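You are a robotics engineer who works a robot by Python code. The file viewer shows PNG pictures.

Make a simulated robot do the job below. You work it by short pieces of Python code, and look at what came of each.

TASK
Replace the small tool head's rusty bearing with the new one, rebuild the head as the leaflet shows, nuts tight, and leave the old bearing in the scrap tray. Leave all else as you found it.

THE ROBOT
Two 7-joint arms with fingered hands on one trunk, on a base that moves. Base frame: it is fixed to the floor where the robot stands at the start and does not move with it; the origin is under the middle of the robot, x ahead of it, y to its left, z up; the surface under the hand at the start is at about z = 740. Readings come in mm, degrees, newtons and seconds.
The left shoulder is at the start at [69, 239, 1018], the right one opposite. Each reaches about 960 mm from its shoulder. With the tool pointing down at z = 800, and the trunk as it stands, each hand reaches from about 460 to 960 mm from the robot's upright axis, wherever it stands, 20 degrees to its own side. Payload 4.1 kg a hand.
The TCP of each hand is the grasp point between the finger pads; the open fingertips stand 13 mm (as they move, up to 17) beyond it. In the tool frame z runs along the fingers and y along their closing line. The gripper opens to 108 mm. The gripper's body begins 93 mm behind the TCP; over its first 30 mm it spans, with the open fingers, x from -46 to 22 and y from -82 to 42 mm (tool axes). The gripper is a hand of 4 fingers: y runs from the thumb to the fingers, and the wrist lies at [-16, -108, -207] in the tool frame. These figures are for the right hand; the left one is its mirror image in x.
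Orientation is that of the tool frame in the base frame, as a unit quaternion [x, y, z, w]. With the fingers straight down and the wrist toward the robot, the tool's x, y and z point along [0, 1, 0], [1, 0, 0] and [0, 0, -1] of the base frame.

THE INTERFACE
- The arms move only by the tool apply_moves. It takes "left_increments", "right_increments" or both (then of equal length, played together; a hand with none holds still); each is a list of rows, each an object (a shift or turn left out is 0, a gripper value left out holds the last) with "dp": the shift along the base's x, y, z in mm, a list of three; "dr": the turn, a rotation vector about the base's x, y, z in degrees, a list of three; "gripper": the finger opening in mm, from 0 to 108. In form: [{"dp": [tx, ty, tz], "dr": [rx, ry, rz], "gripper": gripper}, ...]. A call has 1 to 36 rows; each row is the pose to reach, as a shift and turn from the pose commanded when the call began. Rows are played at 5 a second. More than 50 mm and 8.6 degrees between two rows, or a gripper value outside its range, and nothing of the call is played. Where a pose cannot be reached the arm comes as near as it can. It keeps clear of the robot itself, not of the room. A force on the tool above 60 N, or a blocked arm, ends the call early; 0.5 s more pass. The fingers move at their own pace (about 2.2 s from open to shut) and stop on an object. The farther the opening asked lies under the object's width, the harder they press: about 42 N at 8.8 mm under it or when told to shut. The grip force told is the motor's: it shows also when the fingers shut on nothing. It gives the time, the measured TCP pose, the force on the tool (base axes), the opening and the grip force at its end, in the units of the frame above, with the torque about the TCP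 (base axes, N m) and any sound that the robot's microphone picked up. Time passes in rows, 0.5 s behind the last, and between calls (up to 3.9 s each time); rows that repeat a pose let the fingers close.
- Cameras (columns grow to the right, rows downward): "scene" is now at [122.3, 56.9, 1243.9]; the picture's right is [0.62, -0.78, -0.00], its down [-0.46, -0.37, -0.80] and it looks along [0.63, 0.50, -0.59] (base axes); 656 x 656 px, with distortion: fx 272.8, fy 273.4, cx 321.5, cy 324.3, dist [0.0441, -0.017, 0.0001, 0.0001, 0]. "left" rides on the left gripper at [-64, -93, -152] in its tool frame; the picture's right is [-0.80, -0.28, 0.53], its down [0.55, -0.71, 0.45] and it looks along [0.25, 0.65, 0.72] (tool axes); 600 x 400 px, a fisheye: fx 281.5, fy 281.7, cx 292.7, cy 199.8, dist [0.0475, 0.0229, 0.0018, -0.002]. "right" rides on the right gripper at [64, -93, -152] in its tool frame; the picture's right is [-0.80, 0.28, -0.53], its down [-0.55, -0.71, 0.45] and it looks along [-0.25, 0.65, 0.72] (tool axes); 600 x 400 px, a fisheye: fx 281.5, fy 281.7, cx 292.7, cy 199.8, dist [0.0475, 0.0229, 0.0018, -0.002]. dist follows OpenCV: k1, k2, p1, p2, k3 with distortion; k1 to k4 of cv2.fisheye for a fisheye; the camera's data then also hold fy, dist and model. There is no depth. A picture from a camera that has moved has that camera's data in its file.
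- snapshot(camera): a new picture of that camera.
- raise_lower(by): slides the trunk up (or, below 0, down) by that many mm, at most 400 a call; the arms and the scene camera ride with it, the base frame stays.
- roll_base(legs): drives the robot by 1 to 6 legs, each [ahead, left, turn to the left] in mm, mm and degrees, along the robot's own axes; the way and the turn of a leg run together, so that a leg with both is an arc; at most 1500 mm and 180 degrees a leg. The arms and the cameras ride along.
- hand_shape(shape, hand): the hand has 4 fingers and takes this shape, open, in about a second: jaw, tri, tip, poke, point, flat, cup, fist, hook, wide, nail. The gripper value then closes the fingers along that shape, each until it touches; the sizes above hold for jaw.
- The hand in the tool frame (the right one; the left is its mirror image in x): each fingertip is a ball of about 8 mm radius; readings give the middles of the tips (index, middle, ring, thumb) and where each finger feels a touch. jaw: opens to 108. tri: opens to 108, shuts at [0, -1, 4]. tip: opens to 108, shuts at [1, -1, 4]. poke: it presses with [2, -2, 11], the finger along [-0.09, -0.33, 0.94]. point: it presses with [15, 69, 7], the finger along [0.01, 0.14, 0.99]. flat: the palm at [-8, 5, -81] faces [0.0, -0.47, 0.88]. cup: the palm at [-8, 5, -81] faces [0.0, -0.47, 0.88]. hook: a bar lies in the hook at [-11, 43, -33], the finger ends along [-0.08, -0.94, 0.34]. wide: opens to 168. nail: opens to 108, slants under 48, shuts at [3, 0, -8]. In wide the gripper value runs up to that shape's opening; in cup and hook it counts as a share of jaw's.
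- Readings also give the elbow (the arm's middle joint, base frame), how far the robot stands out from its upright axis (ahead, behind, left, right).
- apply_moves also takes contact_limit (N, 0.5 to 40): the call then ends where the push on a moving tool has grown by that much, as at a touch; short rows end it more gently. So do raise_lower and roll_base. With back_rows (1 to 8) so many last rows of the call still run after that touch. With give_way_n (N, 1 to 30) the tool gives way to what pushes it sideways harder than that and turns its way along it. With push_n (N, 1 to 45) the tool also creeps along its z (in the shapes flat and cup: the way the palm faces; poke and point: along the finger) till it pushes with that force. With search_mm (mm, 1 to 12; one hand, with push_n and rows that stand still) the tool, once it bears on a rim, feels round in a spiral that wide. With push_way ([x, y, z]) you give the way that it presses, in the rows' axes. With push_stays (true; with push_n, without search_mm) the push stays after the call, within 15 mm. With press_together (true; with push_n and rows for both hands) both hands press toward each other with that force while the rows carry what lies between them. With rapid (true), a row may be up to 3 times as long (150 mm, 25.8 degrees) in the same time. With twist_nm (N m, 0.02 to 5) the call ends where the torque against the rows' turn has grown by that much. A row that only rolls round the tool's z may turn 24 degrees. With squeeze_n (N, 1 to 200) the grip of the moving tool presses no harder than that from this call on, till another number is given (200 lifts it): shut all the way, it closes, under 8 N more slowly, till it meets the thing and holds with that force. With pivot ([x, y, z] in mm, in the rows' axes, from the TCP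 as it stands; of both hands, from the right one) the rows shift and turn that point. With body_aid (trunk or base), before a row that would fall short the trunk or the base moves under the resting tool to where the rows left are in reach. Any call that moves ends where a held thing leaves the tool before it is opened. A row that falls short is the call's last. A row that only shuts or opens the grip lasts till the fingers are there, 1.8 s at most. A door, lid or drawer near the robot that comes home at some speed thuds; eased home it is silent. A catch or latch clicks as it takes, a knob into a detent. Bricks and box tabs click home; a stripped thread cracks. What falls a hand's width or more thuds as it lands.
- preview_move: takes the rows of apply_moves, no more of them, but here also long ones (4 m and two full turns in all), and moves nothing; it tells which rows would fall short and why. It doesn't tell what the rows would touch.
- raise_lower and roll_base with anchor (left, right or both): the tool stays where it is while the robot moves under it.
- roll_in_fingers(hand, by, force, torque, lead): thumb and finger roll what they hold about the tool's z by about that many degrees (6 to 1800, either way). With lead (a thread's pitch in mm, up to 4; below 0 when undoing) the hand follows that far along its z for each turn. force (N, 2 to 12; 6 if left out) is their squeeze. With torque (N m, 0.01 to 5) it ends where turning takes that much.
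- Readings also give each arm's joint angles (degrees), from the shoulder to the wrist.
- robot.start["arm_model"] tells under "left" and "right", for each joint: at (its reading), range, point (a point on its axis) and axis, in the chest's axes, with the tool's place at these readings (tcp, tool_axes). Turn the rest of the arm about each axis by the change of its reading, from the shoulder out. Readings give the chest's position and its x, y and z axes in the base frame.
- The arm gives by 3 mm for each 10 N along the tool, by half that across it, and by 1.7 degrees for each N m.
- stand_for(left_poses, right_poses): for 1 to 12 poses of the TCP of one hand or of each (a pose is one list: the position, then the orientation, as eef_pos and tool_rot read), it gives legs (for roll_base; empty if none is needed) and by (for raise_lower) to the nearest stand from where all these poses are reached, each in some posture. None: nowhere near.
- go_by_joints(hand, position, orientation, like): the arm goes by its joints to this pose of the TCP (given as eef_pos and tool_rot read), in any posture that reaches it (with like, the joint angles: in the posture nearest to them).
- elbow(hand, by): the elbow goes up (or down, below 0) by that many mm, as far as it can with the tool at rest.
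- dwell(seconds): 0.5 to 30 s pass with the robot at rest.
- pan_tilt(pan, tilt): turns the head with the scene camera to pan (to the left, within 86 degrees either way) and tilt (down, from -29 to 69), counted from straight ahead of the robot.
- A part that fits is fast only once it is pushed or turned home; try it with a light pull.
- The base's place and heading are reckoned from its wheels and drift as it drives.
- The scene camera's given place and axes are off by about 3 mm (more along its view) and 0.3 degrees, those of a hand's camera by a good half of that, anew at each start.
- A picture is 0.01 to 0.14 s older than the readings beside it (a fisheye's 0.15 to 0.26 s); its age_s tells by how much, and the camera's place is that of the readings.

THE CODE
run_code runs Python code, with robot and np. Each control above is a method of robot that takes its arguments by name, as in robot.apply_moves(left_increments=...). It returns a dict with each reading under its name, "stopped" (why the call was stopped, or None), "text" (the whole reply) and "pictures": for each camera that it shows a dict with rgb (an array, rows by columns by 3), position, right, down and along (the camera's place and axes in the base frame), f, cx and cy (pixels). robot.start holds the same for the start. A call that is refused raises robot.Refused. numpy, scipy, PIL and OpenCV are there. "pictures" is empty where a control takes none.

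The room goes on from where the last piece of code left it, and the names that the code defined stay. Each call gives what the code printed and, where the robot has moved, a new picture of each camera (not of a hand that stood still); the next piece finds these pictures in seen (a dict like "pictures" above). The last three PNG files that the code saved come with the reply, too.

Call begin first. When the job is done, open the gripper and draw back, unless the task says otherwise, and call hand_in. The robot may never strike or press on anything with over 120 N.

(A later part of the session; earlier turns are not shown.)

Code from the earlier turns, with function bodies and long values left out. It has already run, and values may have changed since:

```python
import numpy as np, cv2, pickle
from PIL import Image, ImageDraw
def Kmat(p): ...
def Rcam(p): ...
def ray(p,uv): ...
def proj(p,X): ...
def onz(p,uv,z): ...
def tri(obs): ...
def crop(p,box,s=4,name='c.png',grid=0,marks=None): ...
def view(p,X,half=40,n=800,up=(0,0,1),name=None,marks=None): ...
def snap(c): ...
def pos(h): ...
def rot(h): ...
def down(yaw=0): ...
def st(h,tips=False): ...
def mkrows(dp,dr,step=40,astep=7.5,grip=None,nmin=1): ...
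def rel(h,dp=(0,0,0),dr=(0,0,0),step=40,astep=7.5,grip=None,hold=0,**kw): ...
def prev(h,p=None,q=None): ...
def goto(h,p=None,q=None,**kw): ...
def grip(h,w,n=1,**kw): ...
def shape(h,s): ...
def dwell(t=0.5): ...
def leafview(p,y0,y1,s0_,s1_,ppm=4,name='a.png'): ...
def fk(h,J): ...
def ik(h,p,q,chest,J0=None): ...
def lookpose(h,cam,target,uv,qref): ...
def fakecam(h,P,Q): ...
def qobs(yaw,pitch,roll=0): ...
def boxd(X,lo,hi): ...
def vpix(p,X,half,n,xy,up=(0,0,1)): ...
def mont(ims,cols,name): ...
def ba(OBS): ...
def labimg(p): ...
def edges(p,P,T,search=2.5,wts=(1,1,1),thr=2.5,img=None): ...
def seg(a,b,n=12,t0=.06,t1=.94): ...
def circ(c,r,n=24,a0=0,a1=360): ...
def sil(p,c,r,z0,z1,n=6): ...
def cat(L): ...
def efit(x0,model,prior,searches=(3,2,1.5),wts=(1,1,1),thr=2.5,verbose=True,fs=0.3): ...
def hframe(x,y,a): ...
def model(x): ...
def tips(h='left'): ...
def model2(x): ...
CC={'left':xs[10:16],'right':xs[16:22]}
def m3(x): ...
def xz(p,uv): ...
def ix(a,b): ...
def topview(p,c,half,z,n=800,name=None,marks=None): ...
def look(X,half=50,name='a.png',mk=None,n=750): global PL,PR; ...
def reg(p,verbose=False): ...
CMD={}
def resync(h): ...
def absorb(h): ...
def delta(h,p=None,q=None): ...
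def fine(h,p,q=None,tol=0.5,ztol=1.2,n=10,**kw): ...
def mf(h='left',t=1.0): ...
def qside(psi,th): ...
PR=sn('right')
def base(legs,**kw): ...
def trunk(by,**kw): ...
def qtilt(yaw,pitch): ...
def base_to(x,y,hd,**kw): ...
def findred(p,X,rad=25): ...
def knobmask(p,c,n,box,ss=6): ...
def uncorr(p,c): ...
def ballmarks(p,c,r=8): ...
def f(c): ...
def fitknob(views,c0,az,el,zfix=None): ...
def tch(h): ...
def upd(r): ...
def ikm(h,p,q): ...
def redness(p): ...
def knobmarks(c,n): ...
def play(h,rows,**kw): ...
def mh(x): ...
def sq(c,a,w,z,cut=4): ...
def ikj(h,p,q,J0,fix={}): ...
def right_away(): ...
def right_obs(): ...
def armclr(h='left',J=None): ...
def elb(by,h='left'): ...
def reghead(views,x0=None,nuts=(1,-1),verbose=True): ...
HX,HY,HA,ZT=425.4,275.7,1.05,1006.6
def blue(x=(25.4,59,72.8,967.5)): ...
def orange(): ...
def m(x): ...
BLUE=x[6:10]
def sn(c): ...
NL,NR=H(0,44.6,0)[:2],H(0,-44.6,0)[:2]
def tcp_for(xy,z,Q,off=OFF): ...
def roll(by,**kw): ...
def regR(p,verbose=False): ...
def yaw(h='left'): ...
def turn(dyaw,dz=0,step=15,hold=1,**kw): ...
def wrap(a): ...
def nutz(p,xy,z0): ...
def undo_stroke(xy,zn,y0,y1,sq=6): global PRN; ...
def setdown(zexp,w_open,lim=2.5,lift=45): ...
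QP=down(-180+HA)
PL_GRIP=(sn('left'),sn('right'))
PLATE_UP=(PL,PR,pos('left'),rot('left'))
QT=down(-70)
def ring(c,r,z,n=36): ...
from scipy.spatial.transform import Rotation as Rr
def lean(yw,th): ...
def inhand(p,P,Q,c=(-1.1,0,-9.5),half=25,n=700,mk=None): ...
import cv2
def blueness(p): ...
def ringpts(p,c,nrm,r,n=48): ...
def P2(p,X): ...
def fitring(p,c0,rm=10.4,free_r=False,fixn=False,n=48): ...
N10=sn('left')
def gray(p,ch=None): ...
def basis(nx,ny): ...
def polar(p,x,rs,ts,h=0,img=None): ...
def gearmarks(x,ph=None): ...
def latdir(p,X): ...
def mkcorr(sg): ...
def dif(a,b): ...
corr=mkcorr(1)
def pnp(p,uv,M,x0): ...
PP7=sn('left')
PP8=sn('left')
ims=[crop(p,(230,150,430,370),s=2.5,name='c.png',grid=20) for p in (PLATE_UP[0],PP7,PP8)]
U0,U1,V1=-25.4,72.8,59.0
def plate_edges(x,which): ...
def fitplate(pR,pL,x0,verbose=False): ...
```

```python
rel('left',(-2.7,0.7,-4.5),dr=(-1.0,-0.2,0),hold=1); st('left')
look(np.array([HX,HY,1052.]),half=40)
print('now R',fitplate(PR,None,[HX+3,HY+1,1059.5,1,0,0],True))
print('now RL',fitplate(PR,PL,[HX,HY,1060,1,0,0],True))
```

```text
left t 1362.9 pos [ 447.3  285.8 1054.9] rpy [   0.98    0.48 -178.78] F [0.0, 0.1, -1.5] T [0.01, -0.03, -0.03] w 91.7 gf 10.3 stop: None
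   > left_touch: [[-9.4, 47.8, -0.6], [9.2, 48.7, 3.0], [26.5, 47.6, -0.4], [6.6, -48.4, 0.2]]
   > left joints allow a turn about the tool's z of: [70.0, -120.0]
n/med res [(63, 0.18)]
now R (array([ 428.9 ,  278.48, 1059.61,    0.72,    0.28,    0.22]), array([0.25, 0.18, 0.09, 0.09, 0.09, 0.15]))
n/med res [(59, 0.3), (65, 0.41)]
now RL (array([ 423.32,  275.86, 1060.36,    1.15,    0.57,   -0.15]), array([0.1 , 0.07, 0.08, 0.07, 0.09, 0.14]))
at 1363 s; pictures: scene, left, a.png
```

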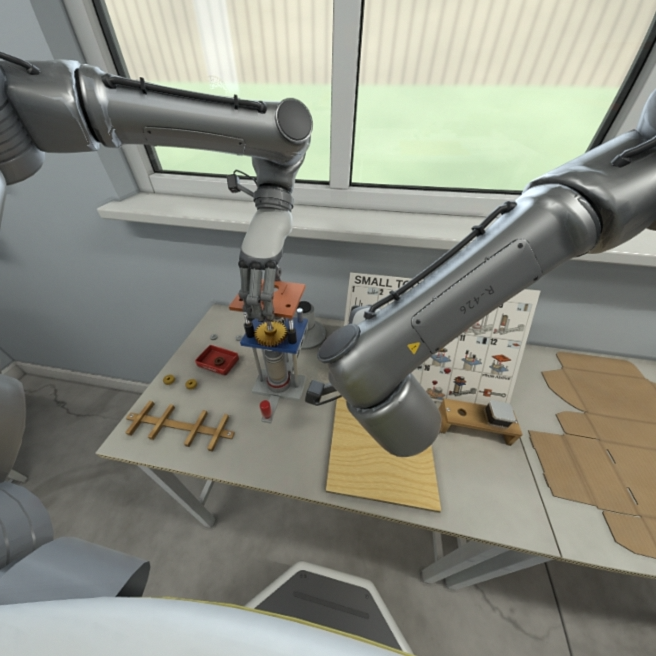

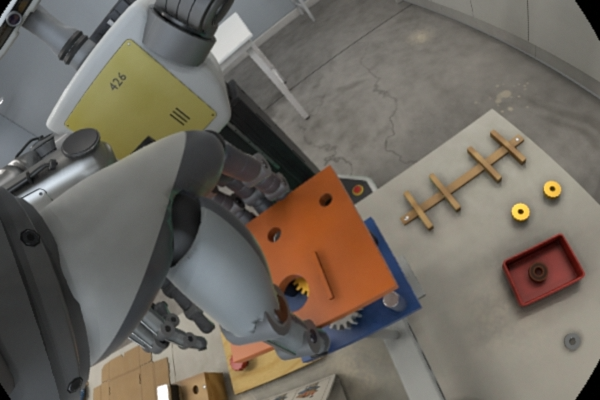

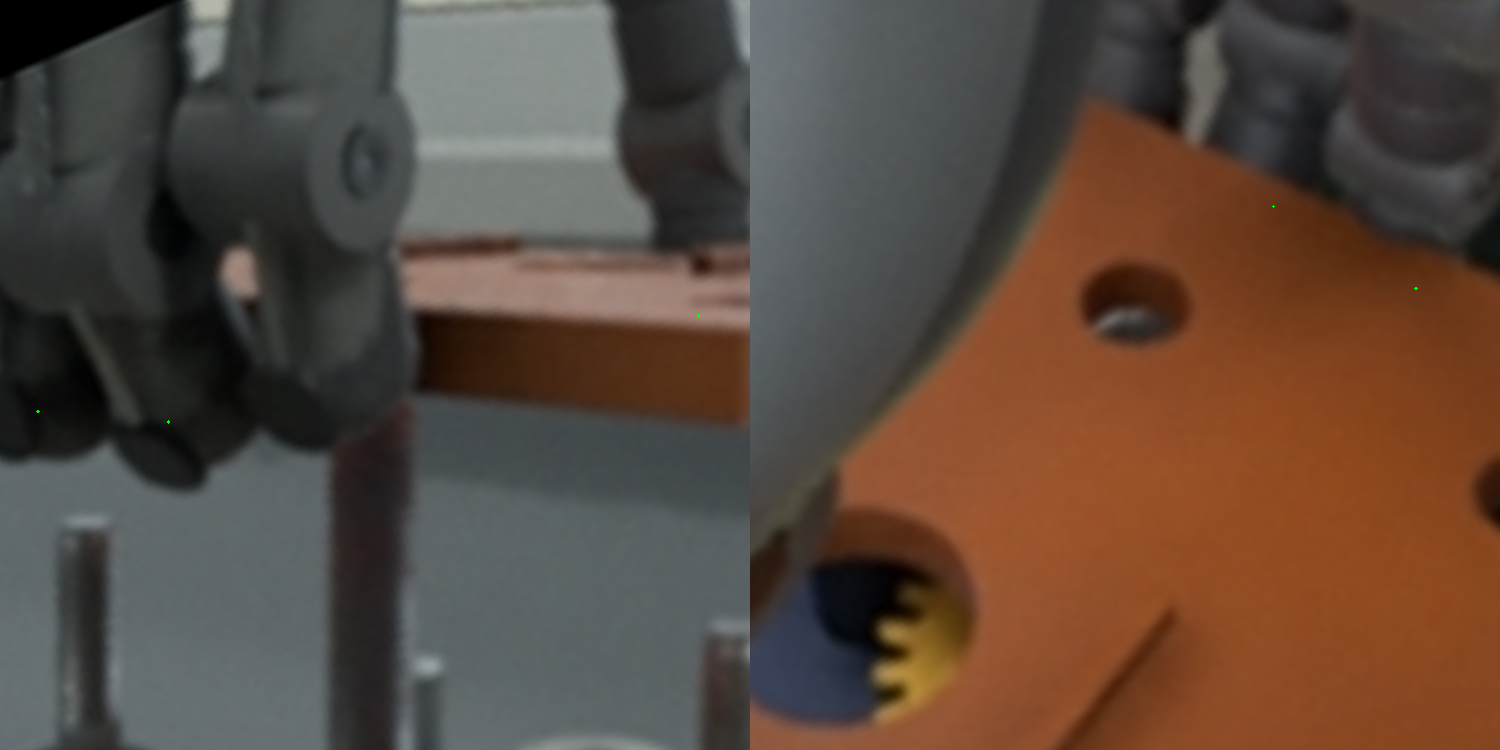

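```python
play('left',[{'dp':[0.6,-1.1,-z]} for z in (0.5,1.5,2.5,3.5,5,7,10,13,16,19,19)],contact_limit=3); st('left',True)
look(np.array([HX,HY,1035.]),half=65)
print('now R',fitplate(PR,None,[HX+3,HY+1,1041,1,0,0],True))
```

```text
left t 1365.6 pos [ 450.5  283.9 1035.5] rpy [   0.98    0.48 -178.78] F [-0.6, -0.4, -2.3] T [0.02, -0.04, 0.05] w 91.4 gf 9.9 stop: None
   tips [[-9.3, 52.9, 4.7], [9.6, 53.5, 4.3], [27.4, 54.4, -0.2], [6.5, -53.9, 2.0]] J [107.9, 58.8, -94.6, 100.8, 145.1, -97.9, -120.8] elb [313.9, 502.9, 1326.1]
   > left_touch: [[-9.3, 46.9, 1.6], [9.3, 47.2, 2.9], [26.7, 48.1, 0.1], [6.1, -48.1, 0.1]]
   > left joints allow a turn about the tool's z of: [80.0, -120.0]
n/med res [(59, 0.19)]
now R (array([ 429.13,  277.96, 1039.65,    0.57,    0.51,    0.18]), array([0.26, 0.19, 0.11, 0.11, 0.09, 0.15]))
at 1366 s; pictures: scene, left, a.png
```

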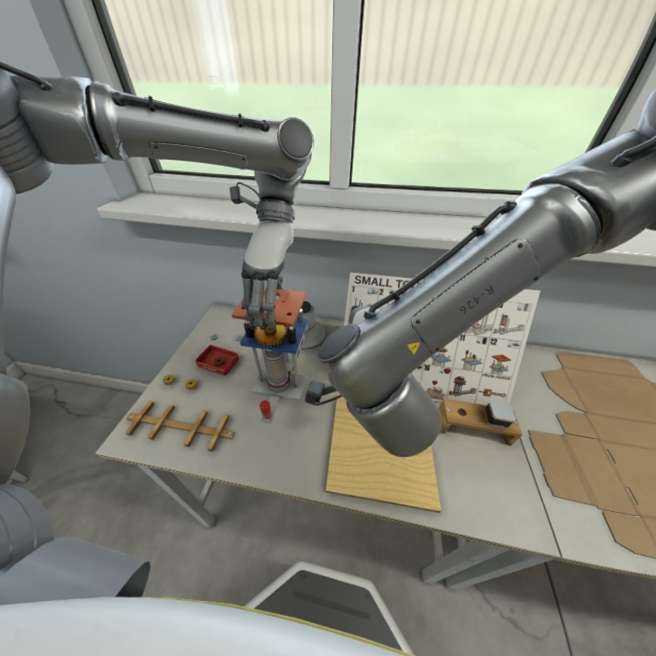

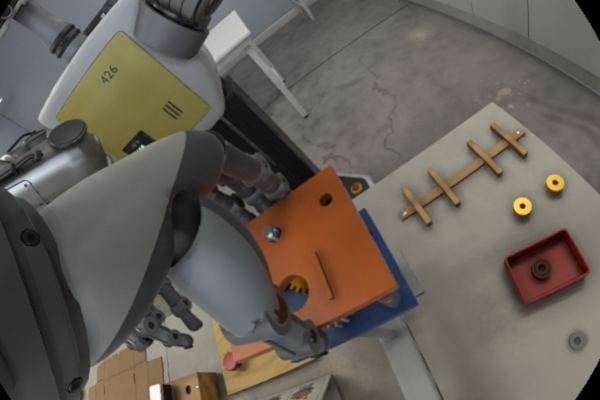

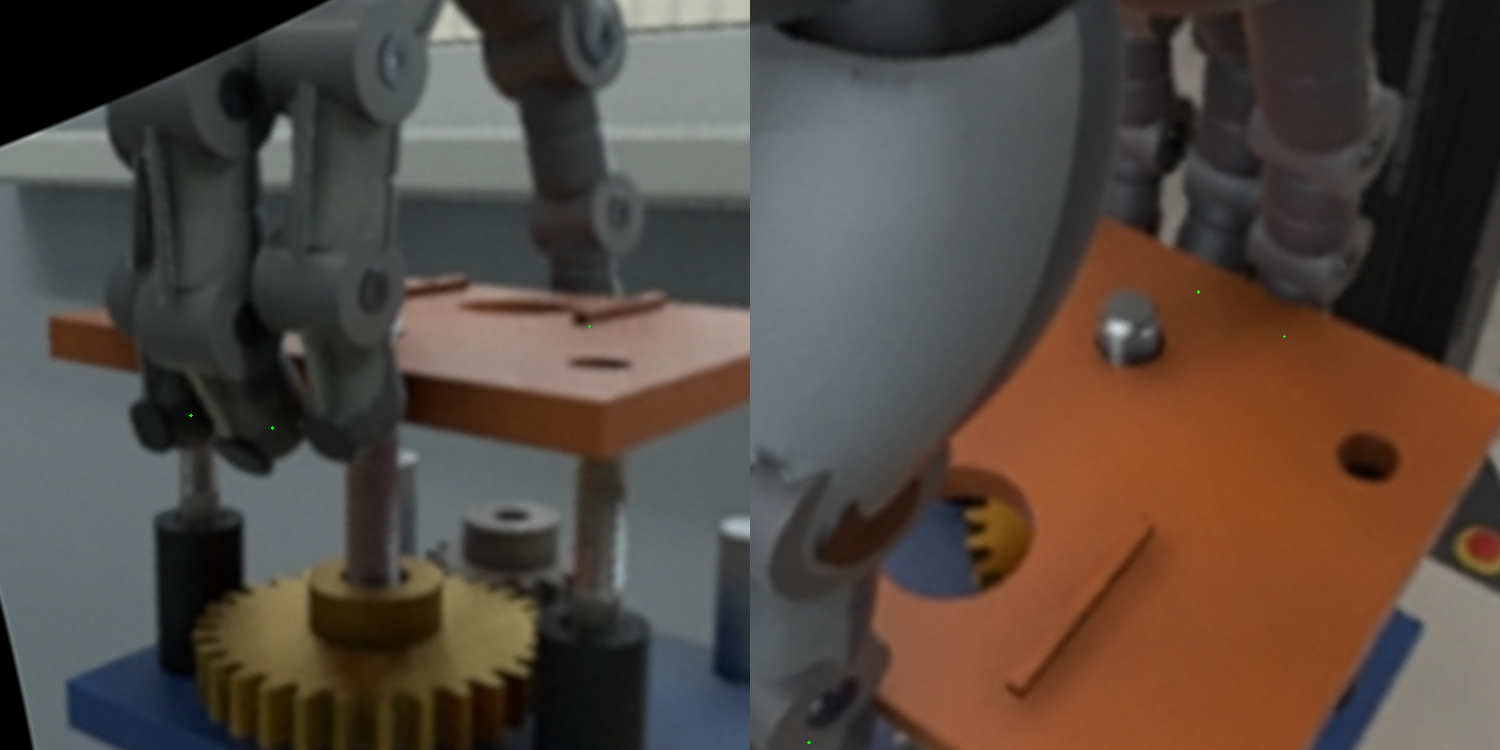

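```python
play('left',[{'dp':[-0.2,-0.5,-z]} for z in (0.7,1.5,2.5,3.5,5,7,10,13,16,20,24,28,30,32,33.5,35,36.5,38)],contact_limit=3.5); st('left',True); print(mf())
look(np.array([HX+15,HY,1005.]),half=75)
print('now R',fitplate(PR,None,[HX+3,HY+1,1006.5,1,0,0],True))
```

```text
left t 1369.7 pos [ 450.3  282.9 1002.1] rpy [   1.06    0.39 -178.86] F [0.3, 0.1, -1.7] T [0.01, -0.06, -0.02] w 92.4 gf 10.0 stop: stopped in row 18 (left hand): the force on the tool changed by as much as was asked; the commanded pose now lies on the row's line, as far along as the tool got
   tips [[-9.3, 52.9, 4.7], [9.6, 53.5, 4.3], [27.4, 54.4, -0.2], [6.3, -53.6, 3.6]] J [105.2, 58.0, -95.7, 102.2, 142.5, -94.6, -121.3] elb [319.5, 503.8, 1314.8]
   > left_touch: [[-8.8, 47.5, 0.9], [9.2, 48.2, 2.8], [27.4, 48.9, 1.0], [6.4, -47.1, -0.1]]
   > left joints allow a turn about the tool's z of: [80.0, -120.0]
   > stopped in row 18 (left hand): the force on the tool changed by as much as was asked; the commanded pose now lies on the row's line, as far along as the tool got
[ 0.24 -0.01 -1.77]
n/med res [(61, 0.13)]
now R (array([ 428.86,  276.79, 1006.24,    0.72,    0.31,    0.17]), array([0.27, 0.2 , 0.18, 0.1 , 0.11, 0.17]))
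at 1371 s; pictures: scene, left, a.png
```

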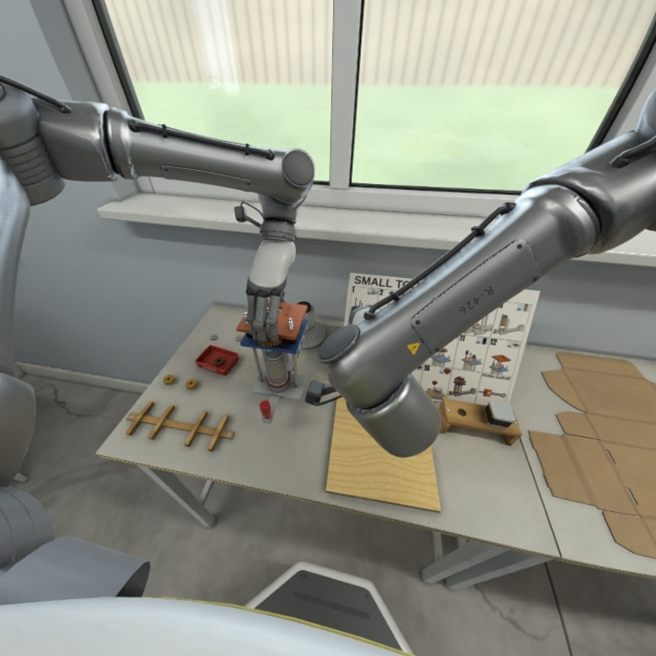

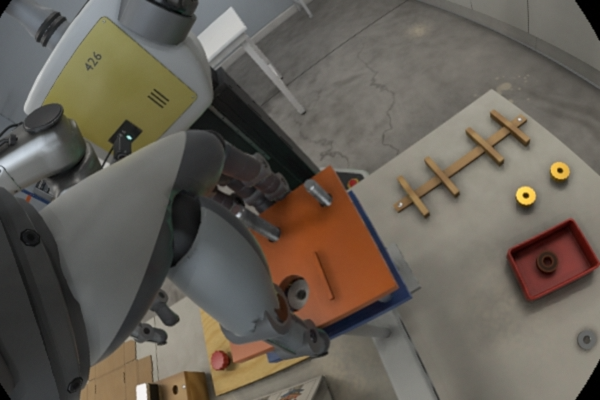

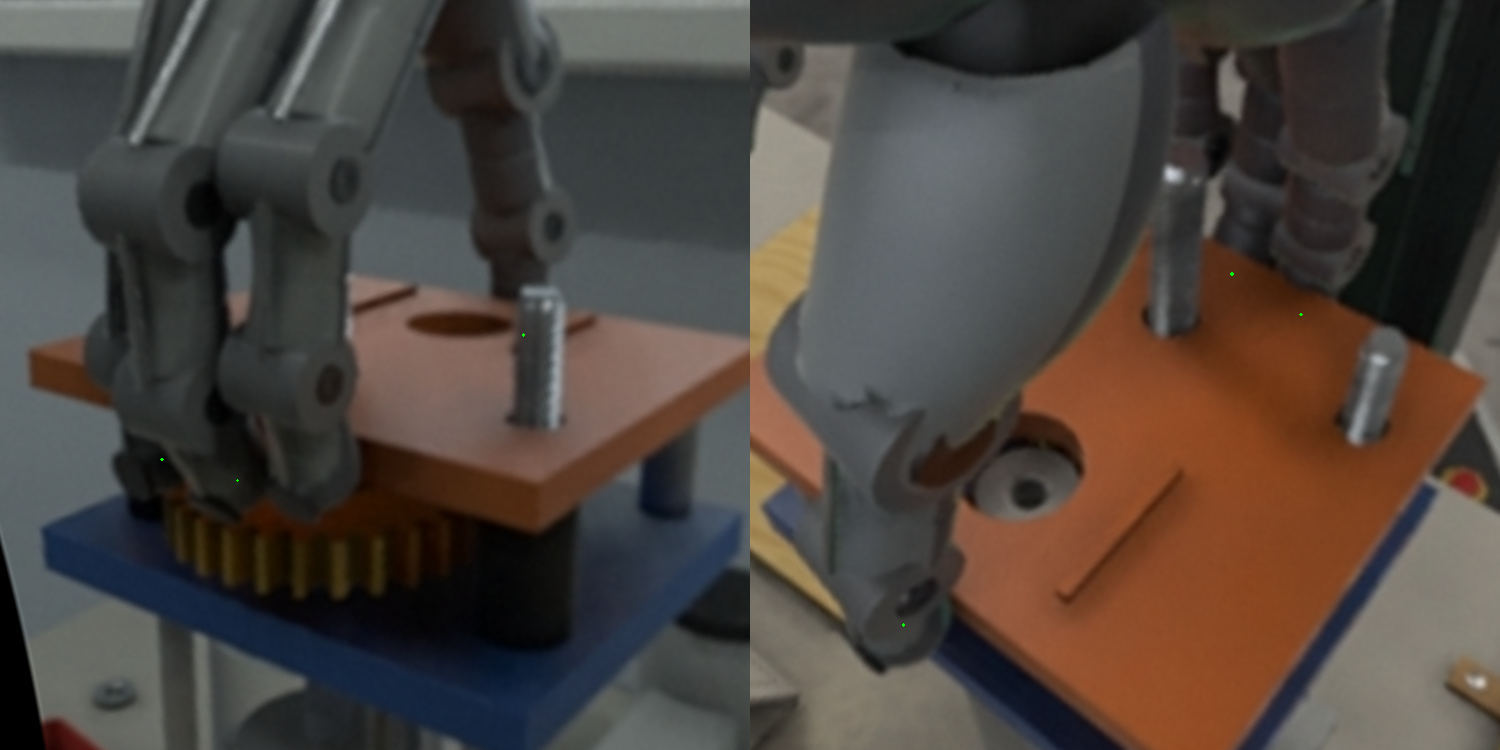

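```python
rel('left',(0,0.3,-1.2),hold=2,contact_limit=6); st('left')
grip('left',108,n=4); st('left',True)
rel('left',(0,0,20),step=6,contact_limit=3); rel('left',(0,0,60),step=20); st('left')
look(np.array([HX+15,HY,1005.]),half=75)
print('now R',fitplate(PR,None,[HX+3,HY+1,1005.6,1,0,0],True))
PLATE_ON=(PR,PL)
```

```text
left t 1371.8 pos [ 448.3  283.5 1003.1] rpy [   1.06    0.4  -179.02] F [1.1, -0.8, -1.0] T [0.01, -0.07, -0.01] w 91.6 gf 10.2 stop: None
   > left_mean force: [0.51, -0.11, -1.22]
   > left_touch: [[-8.9, 47.8, 0.6], [9.9, 47.7, 3.8], [26.8, 47.9, -0.5], [6.3, -47.9, -0.6]]
   > right_mean force: [-0.03, -0.13, -0.22]
   > left joints allow a turn about the tool's z of: [80.0, -120.0]
left t 1373.9 pos [ 449.5  282.4 1001.1] rpy [   1.06    0.39 -178.86] F [-0.8, 0.1, -0.3] T [0.02, -0.03, 0.02] w 106.5 gf 0.1 stop: None
   tips [[-8.5, 61.4, 4.2], [9.5, 61.9, 4.0], [26.5, 63.6, 0.0], [6.8, -60.4, 1.3]] J [105.0, 58.0, -95.7, 102.2, 142.4, -94.5, -121.3] elb [320.3, 504.7, 1309.4]
   > left_mean force: [-0.23, 0.0, 0.03]
   > right_mean force: [-0.12, 0.07, 0.0]
   > left joints allow a turn about the tool's z of: [80.0, -120.0]
left t 1376.2 pos [ 448.   283.5 1081.7] rpy [   1.06    0.39 -178.78] F [0.4, 0.0, -0.2] T [0.01, -0.01, 0.02] w 106.5 gf 0.1 stop: None
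   > left joints allow a turn about the tool's z of: [70.0, -130.0]
n/med res [(58, 0.11)]
now R (array([ 428.17,  277.36, 1005.98,    0.51,    0.24,    0.02]), array([0.28, 0.24, 0.19, 0.15, 0.11, 0.18]))
at 1376 s; pictures: scene, left, a.png
```

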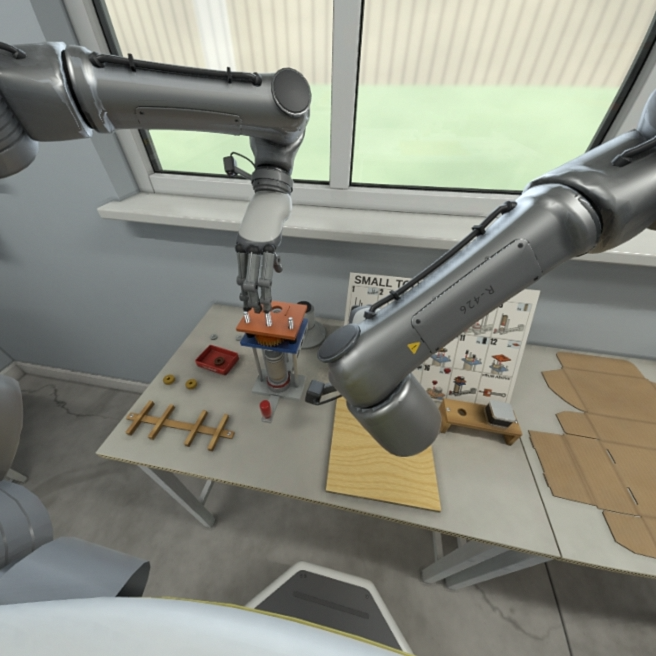

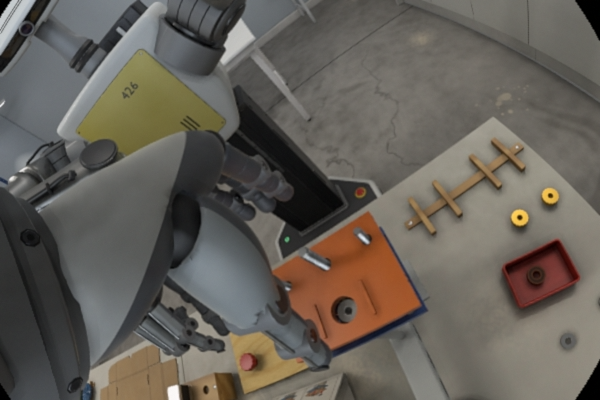

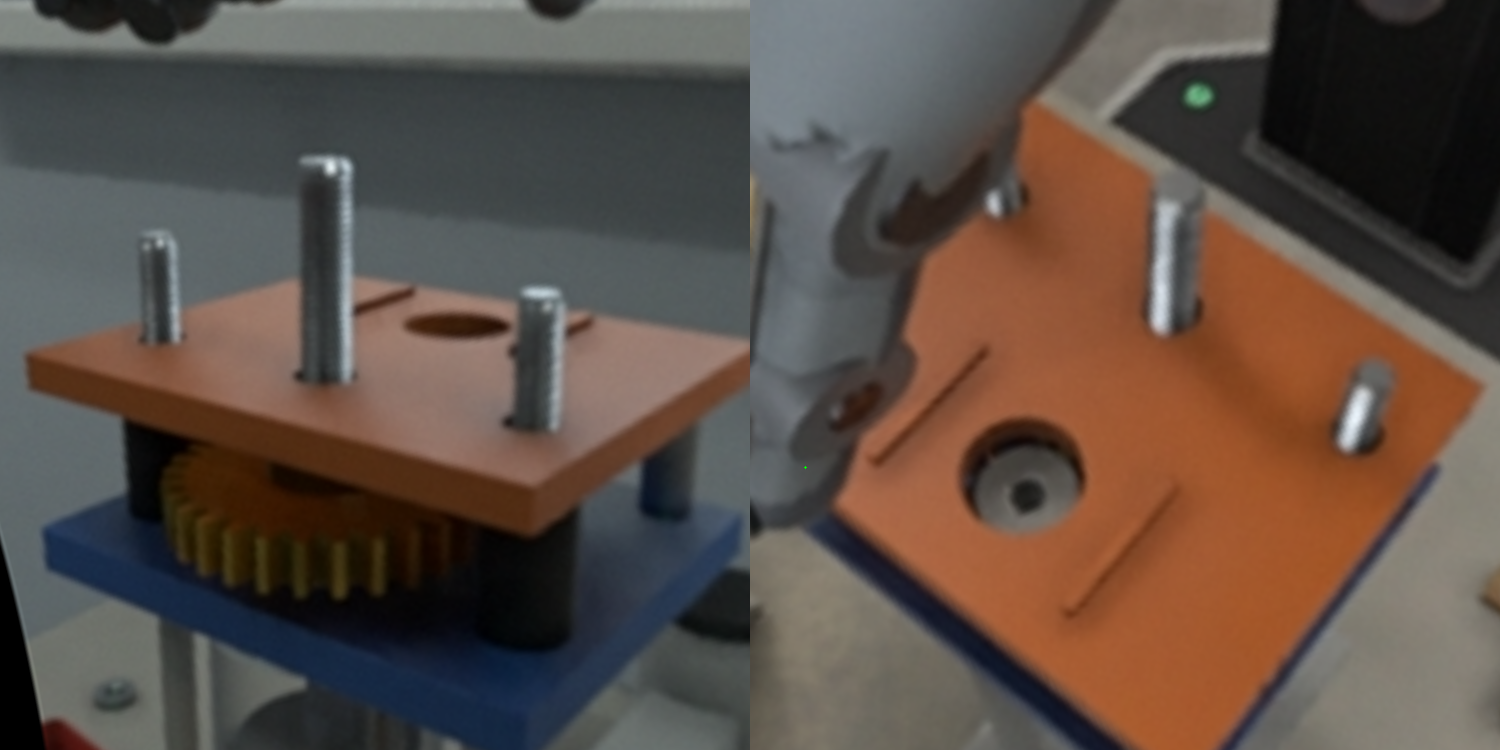

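```python
def toolcam(p):
    # noise-free camera model in the tool frame (left hand)
    M=np.array([[-0.80,-0.28,0.53],[0.55,-0.71,0.45],[0.25,0.65,0.72]]).T
    u,s,vt=np.linalg.svd(M); M=u@vt
    q=dict(p); q['position']=np.array([-64,-93,-152.]); q['right'],q['down'],q['along']=M[:,0],M[:,1],M[:,2]
    return corr(q,CC['left'])
tc=toolcam(N10); print(proj(tc,np.array([-0.7,-0.5,-9.0])), proj(tc,np.array([-1.2,-0.5,-3.0])))
PB=np.array([290.7,255.7])-np.array(proj(tc,np.array([-0.7,-0.5,-9.0]))).ravel(); print('bias',PB)
def toolcamb(p):
    q=toolcam(p); q['cx']=q['cx']+PB[0]; q['cy']=q['cy']+PB[1]; return q
def handview(p,zt,c=(0,0),half=25,n=750,marks=None,name=None):
    """picture rectified onto the tool plane z_t=zt; right = -x_t, up = +y_t"""
    q=toolcamb(p); g=(np.arange(n)+0.5)/n*2*half-half
    X=np.stack([c[0]-g[None,:]+0*g[:,None], c[1]-g[:,None]+0*g[None,:], np.full((n,n),float(zt))],-1)
    gs=X[::25,::25]; 
    U=np.array(proj(q,X.reshape(-1,3))).reshape(n,n,2).astype(np.float32)
    im=cv2.remap(p['rgb'],U[...,0],U[...,1],cv2.INTER_CUBIC).copy()
    for m in (marks or []):
        x=int((c[0]-m[0]+half)/(2*half)*n); y=int((c[1]-m[1]+half)/(2*half)*n); cv2.circle(im,(x,y),2,(0,255,0),-1)
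    im=Image.fromarray(im)
    if name: im.save(name)
    return im
goto('left',np.array([470,420,1085.]),down(-150))
shape('left','nail'); grip('left',32,n=3)
goto('left',np.array([560,490,930.]),QT)
goto('left',np.array([615.5,480,770.]),QT)
fine('left',np.array([615.5,480,748.]),QT); st('left',True)
W1=sn('left')
handview(W1,pos('left')[2]-743.6,marks=ring((-1.2,-0.5),11,0)+[(-1.2,-0.5)],name='a.png')
```

```text
[292.11 256.08] [297.54 258.42]
bias [-1.41 -0.38]
left t 1390.4 pos [615.  480.3 749.1] rpy [ -0.13  -0.09 -69.96] F [-0.5, 0.1, 1.0] T [0.01, 0.02, 0.05] w 30.8 gf 0.0 stop: None
   tips [[-1.9, 23.8, -8.5], [10.7, -3.8, -51.8], [27.0, -8.3, -59.8], [0.5, -23.7, -8.1]] J [68.3, 62.4, -88.1, 65.9, 138.6, -49.5, -76.4] elb [292.0, 586.7, 1129.5]
   > left joints allow a turn about the tool's z of: [40.0, -50.0]
at 1390 s; pictures: scene, left, a.png
```

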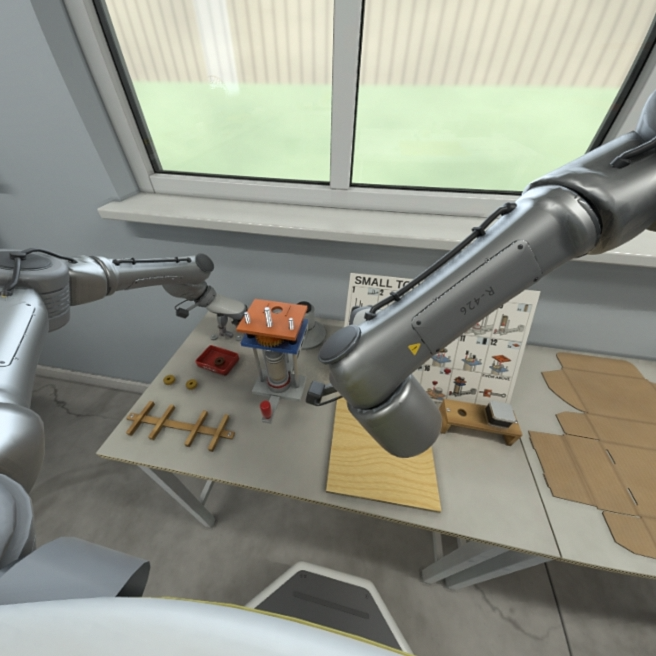

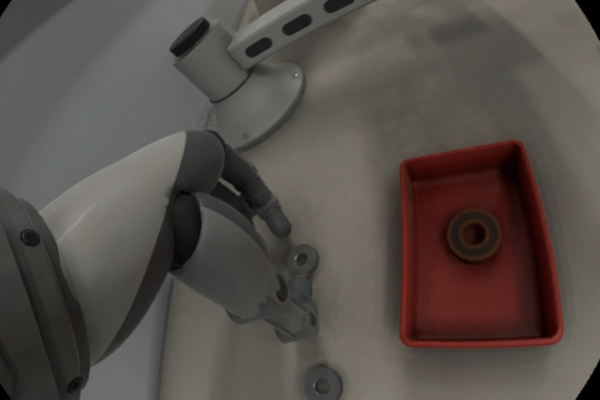

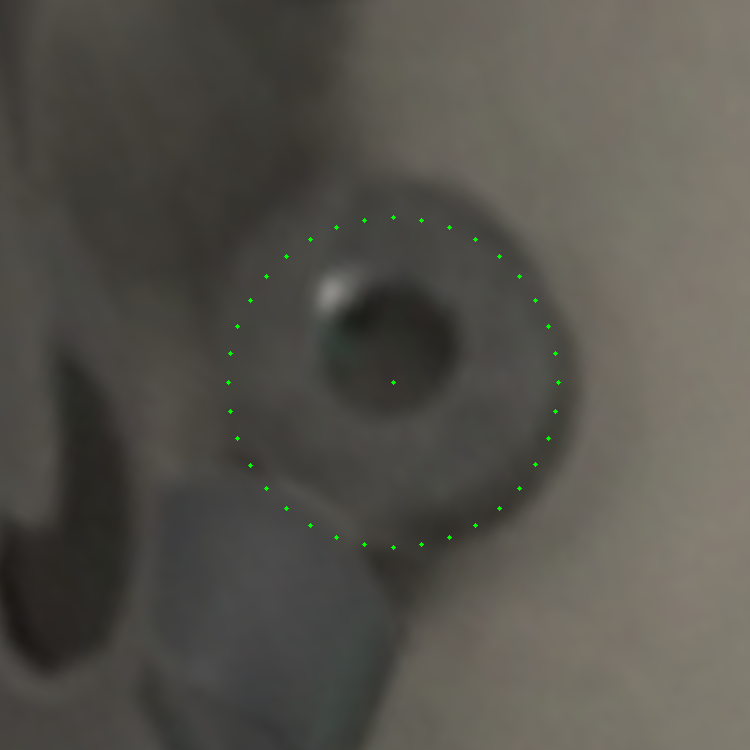

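```python
def mv_tool(dx,dy,dz=0,**kw):
    d=rot('left').apply([dx,dy,0]); return rel('left',(d[0],d[1],dz),**kw)
mv_tool(0.3,2.2,-4,hold=1); st('left')
W2=sn('left'); z2=pos('left')[2]
play('left',[{'dp':[0,0,0]}]*10,push_n=3); st('left',True)
W3=sn('left')
a=handview(W2,z2-743.6,marks=ring((-1.2,-0.5),11,0)+[(-1.2,-0.5)]); b=handview(W3,-3,marks=ring((-1.2,-0.5),11,0)+[(-1.2,-0.5)])
mont([a,b],2,'a.png')
```

```text
left t 1391.0 pos [616.8 479.7 744.3] rpy [ -0.23   0.04 -69.96] F [-0.2, 0.2, -0.6] T [-0.01, 0.0, -0.01] w 30.8 gf 0.1 stop: None
   > left joints allow a turn about the tool's z of: [40.0, -50.0]
left t 1393.2 pos [616.7 478.3 739.7] rpy [ -0.15  -0.21 -69.96] F [-0.4, 1.4, 3.8] T [-0.01, 0.04, -0.03] w 30.8 gf 0.0 stop: None
   tips [[-1.0, 23.1, -8.6], [10.7, -3.8, -51.8], [27.0, -8.3, -59.8], [0.0, -24.5, -9.3]] J [67.3, 61.3, -87.4, 64.6, 138.4, -49.5, -76.9] elb [291.4, 581.9, 1122.0]
   > left_mean force: [0.13, 0.09, 1.76]
   > left_touch: [[-4.3, 20.8, 0.6], -, -, [-4.8, -21.3, 1.1]]
   > right_mean force: [0.0, 0.02, -0.08]
   > left joints allow a turn about the tool's z of: [40.0, -50.0]
at 1393 s; pictures: scene, left, a.png
```

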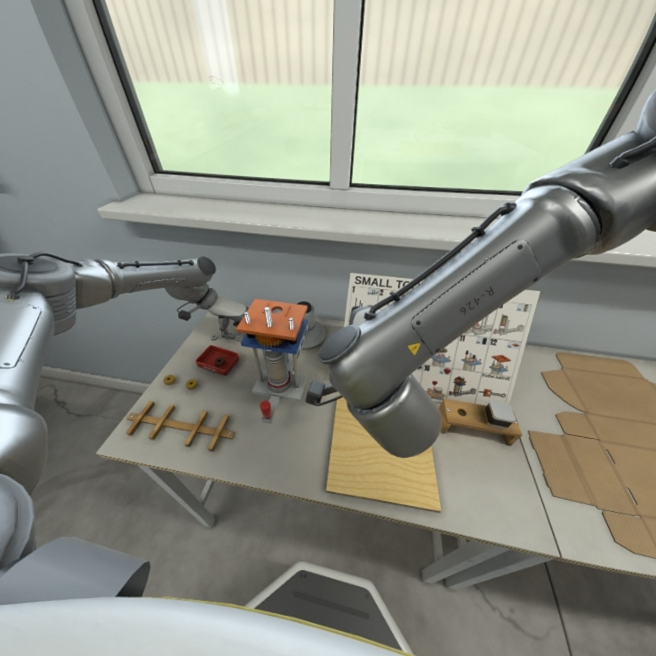

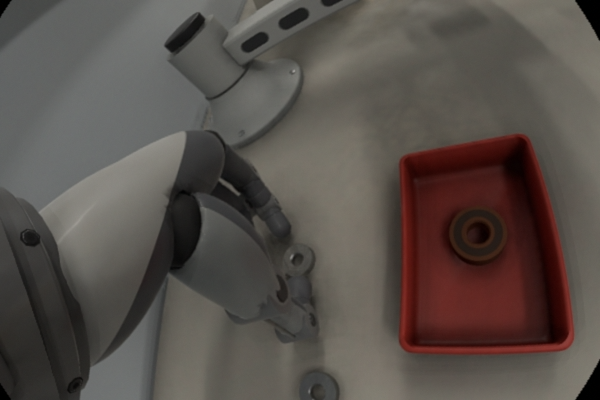

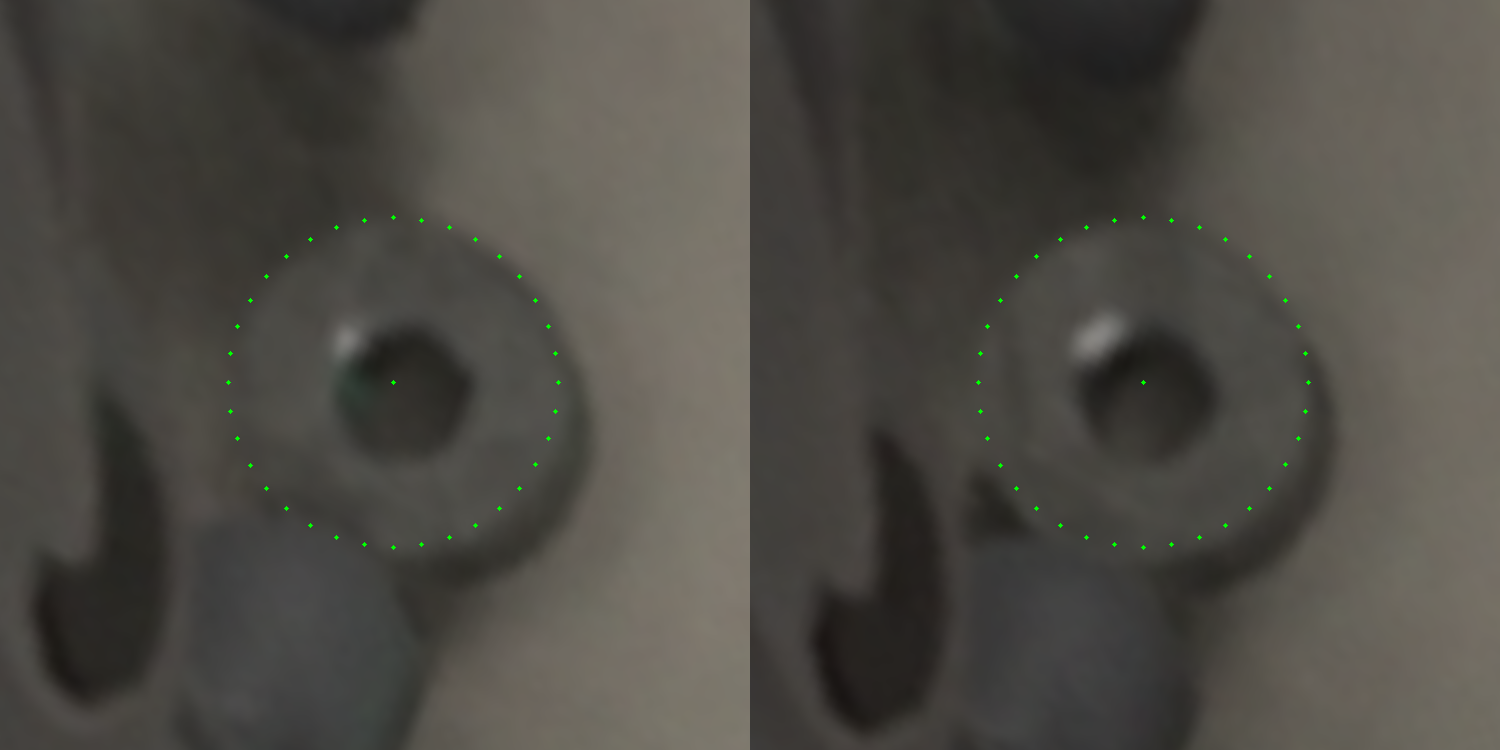

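```python
def pathrows(way,h='left',step=48,astep=8.4):
    """way: list of (pos, yaw[, step]); tool straight down. rows relative to the commanded pose"""
    p0=np.array(CMD[h][0]); Q0=CMD[h][1]
    y_prev=way[0][1]; p_prev=p0; rows=[]
    for w in way:
        p=np.array(w[0],float); y=w[1]; sp=w[2] if len(w)>2 else step
        n=int(max(1,np.ceil(np.linalg.norm(p-p_prev)/sp),np.ceil(abs(y-y_prev)/astep)))
        for k in range(1,n+1):
            pk=p_prev+(p-p_prev)*k/n; yk=y_prev+(y-y_prev)*k/n
            rows.append({'dp':[float(v) for v in pk-p0],'dr':[float(v) for v in np.degrees((down(yk)*Q0.inv()).as_rotvec())]})
        p_prev,y_prev=p,y
    return rows
print(CMD['left'])
YW=-190; QW=down(YW); NOFF=np.array([-1.2,-0.5,0])
TL=tcp_for(NL,1036,QW,NOFF); print(TL)
wayL=[((616,479,800),-70),((560,470,930),-105),((460,390,1055),-160),((TL[0],TL[1],1050),YW),(TL,YW,14)]
rows=pathrows(wayL); print(len(rows)); r=robot.preview_move(left_increments=rows); print(r['text'][:300])
```

```text
[array([616.7, 478.3, 739.7]), Rotation.from_matrix(array([[ 0.94,  0.34, -0.  ],
                            [ 0.34, -0.94, -0.  ],
                            [-0.  ,  0.  , -1.  ]])), 1.0]
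[ 423.88  319.2  1036.  ]
19
every row is in reach
left fingertips at the last pose, as now bent (base frame): [[401.0, 325.0, 1043.0], [426.0, 310.0, 1086.0], [427.0, 292.0, 1095.0], [447.0, 316.0, 1044.0]]
at 1393 s; pictures: scene
```

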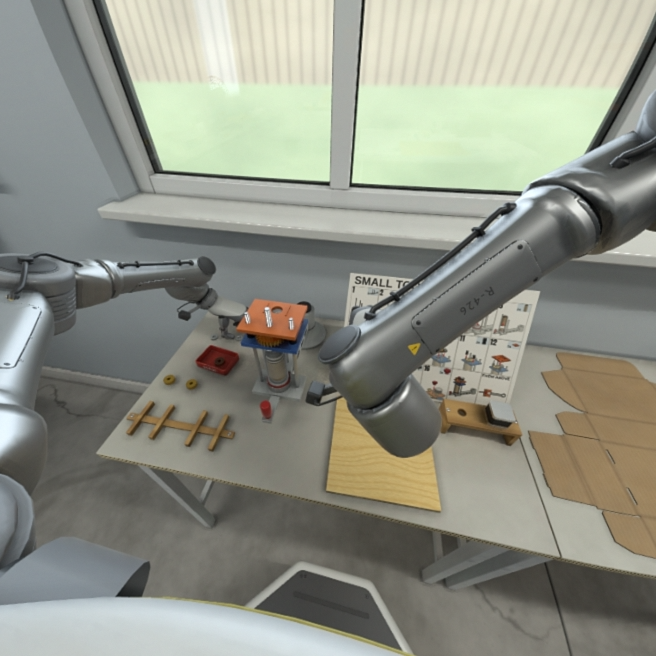

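```python
play('left',[{'gripper':0}]*6,push_n=3,squeeze_n=5); st('left',True)
play('left',[{'dp':[0,0,z]} for z in (5,12,16)]); st('left',True)
W4=sn('left')
handview(W4,-3,marks=ring((-1.2,-0.5),11,0)+[(-1.2,-0.5)],name='a.png')
```

```text
left t 1394.9 pos [617.3 478.7 741.9] rpy [ -0.13  -0.09 -69.96] F [0.1, -0.9, 4.7] T [0.0, 0.0, -0.07] w 14.0 gf 5.6 stop: None
   tips [[-2.2, 14.8, -7.5], [9.1, -4.1, -58.2], [26.6, -7.4, -65.8], [-1.2, -14.7, -8.8]] J [67.4, 61.4, -87.4, 64.7, 138.3, -49.6, -76.8] elb [291.2, 578.5, 1121.3]
   > left_mean force: [0.34, -0.87, 4.06]
   > left_touch: [[-1.7, 10.9, -2.2], -, -, [-3.2, -10.4, -1.8]]
   > right_mean force: [-0.25, -0.17, -0.16]
   > left joints allow a turn about the tool's z of: [40.0, -50.0]
left t 1396.1 pos [615.7 478.8 756.7] rpy [ -0.23   0.04 -69.96] F [-0.3, -0.8, 0.6] T [0.01, 0.0, -0.02] w 13.1 gf 3.0 stop: None
   tips [[-2.2, 14.8, -7.5], [9.1, -4.1, -58.2], [26.3, -5.7, -67.0], [-1.2, -14.7, -8.8]] J [68.5, 62.8, -87.5, 66.9, 137.7, -49.6, -75.2] elb [291.1, 587.9, 1131.9]
   > left_touch: [[-3.1, 10.8, -1.1], -, -, [-2.6, -9.7, -1.0]]
   > left joints allow a turn about the tool's z of: [40.0, -50.0]
at 1396 s; pictures: scene, left, a.png
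```

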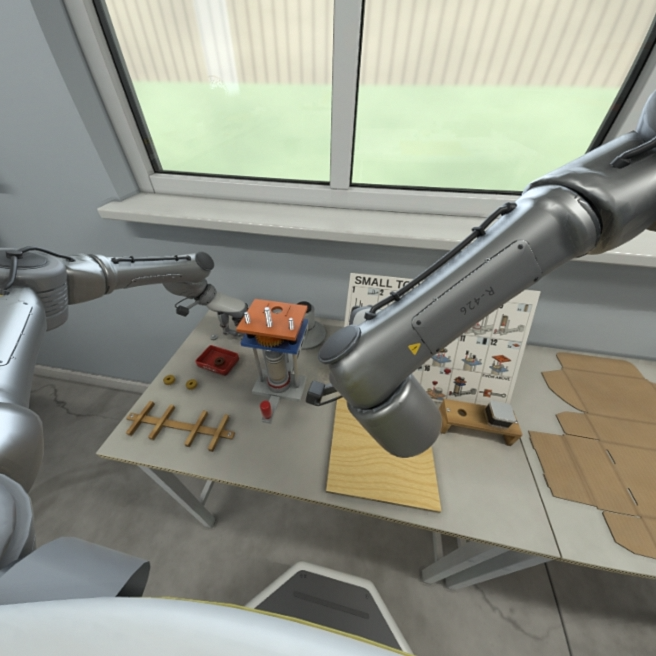

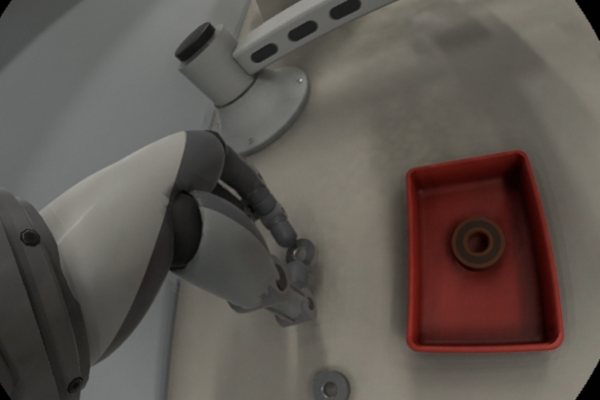

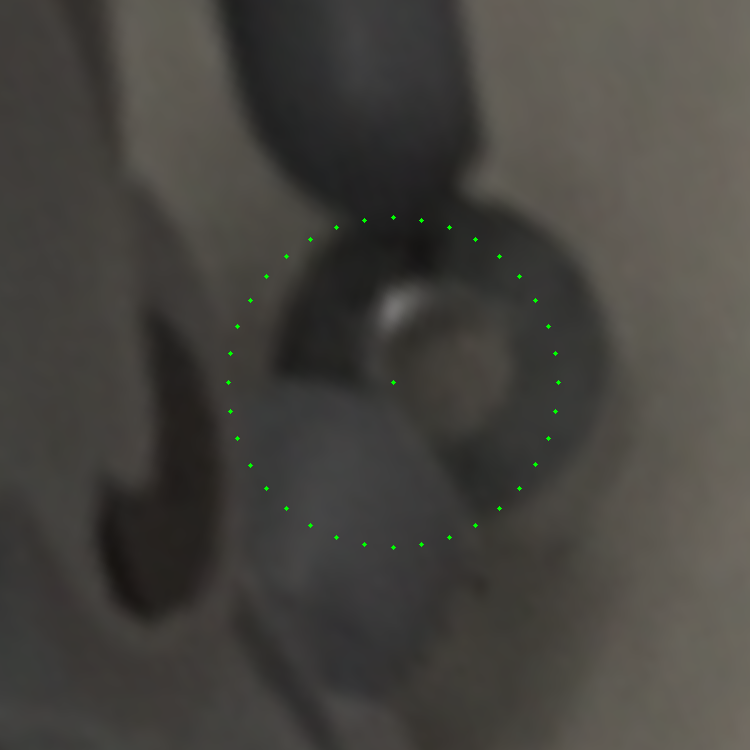

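```python
play('left',[{'dp':[0,0,-z]} for z in (6,12,15)]); 
play('left',[{'dp':[0,0,0],'gripper':24},{'dp':[0,0,1],'gripper':32},{'dp':[0,0,3],'gripper':32},{'dp':[0,0,3],'gripper':32}]); st('left',True)
W2=sn('left'); z2=pos('left')[2]
handview(W2,z2-743.6,marks=ring((0.3,-0.5),11,0)+[(0.3,-0.5)],name='a.png')
```

```text
left t 1398.8 pos [617.2 478.5 743.4] rpy [ -0.23   0.04 -69.96] F [0.2, 0.9, 1.0] T [-0.01, 0.03, 0.0] w 31.6 gf 0.1 stop: None
   tips [[-1.1, 24.5, -8.0], [9.6, -4.0, -51.2], [27.0, -7.8, -60.1], [-0.4, -25.5, -9.3]] J [67.2, 61.7, -86.6, 65.4, 137.3, -49.6, -76.0] elb [294.0, 582.6, 1120.0]
   > left joints allow a turn about the tool's z of: [40.0, -50.0]
at 1399 s; pictures: scene, left, a.png
```

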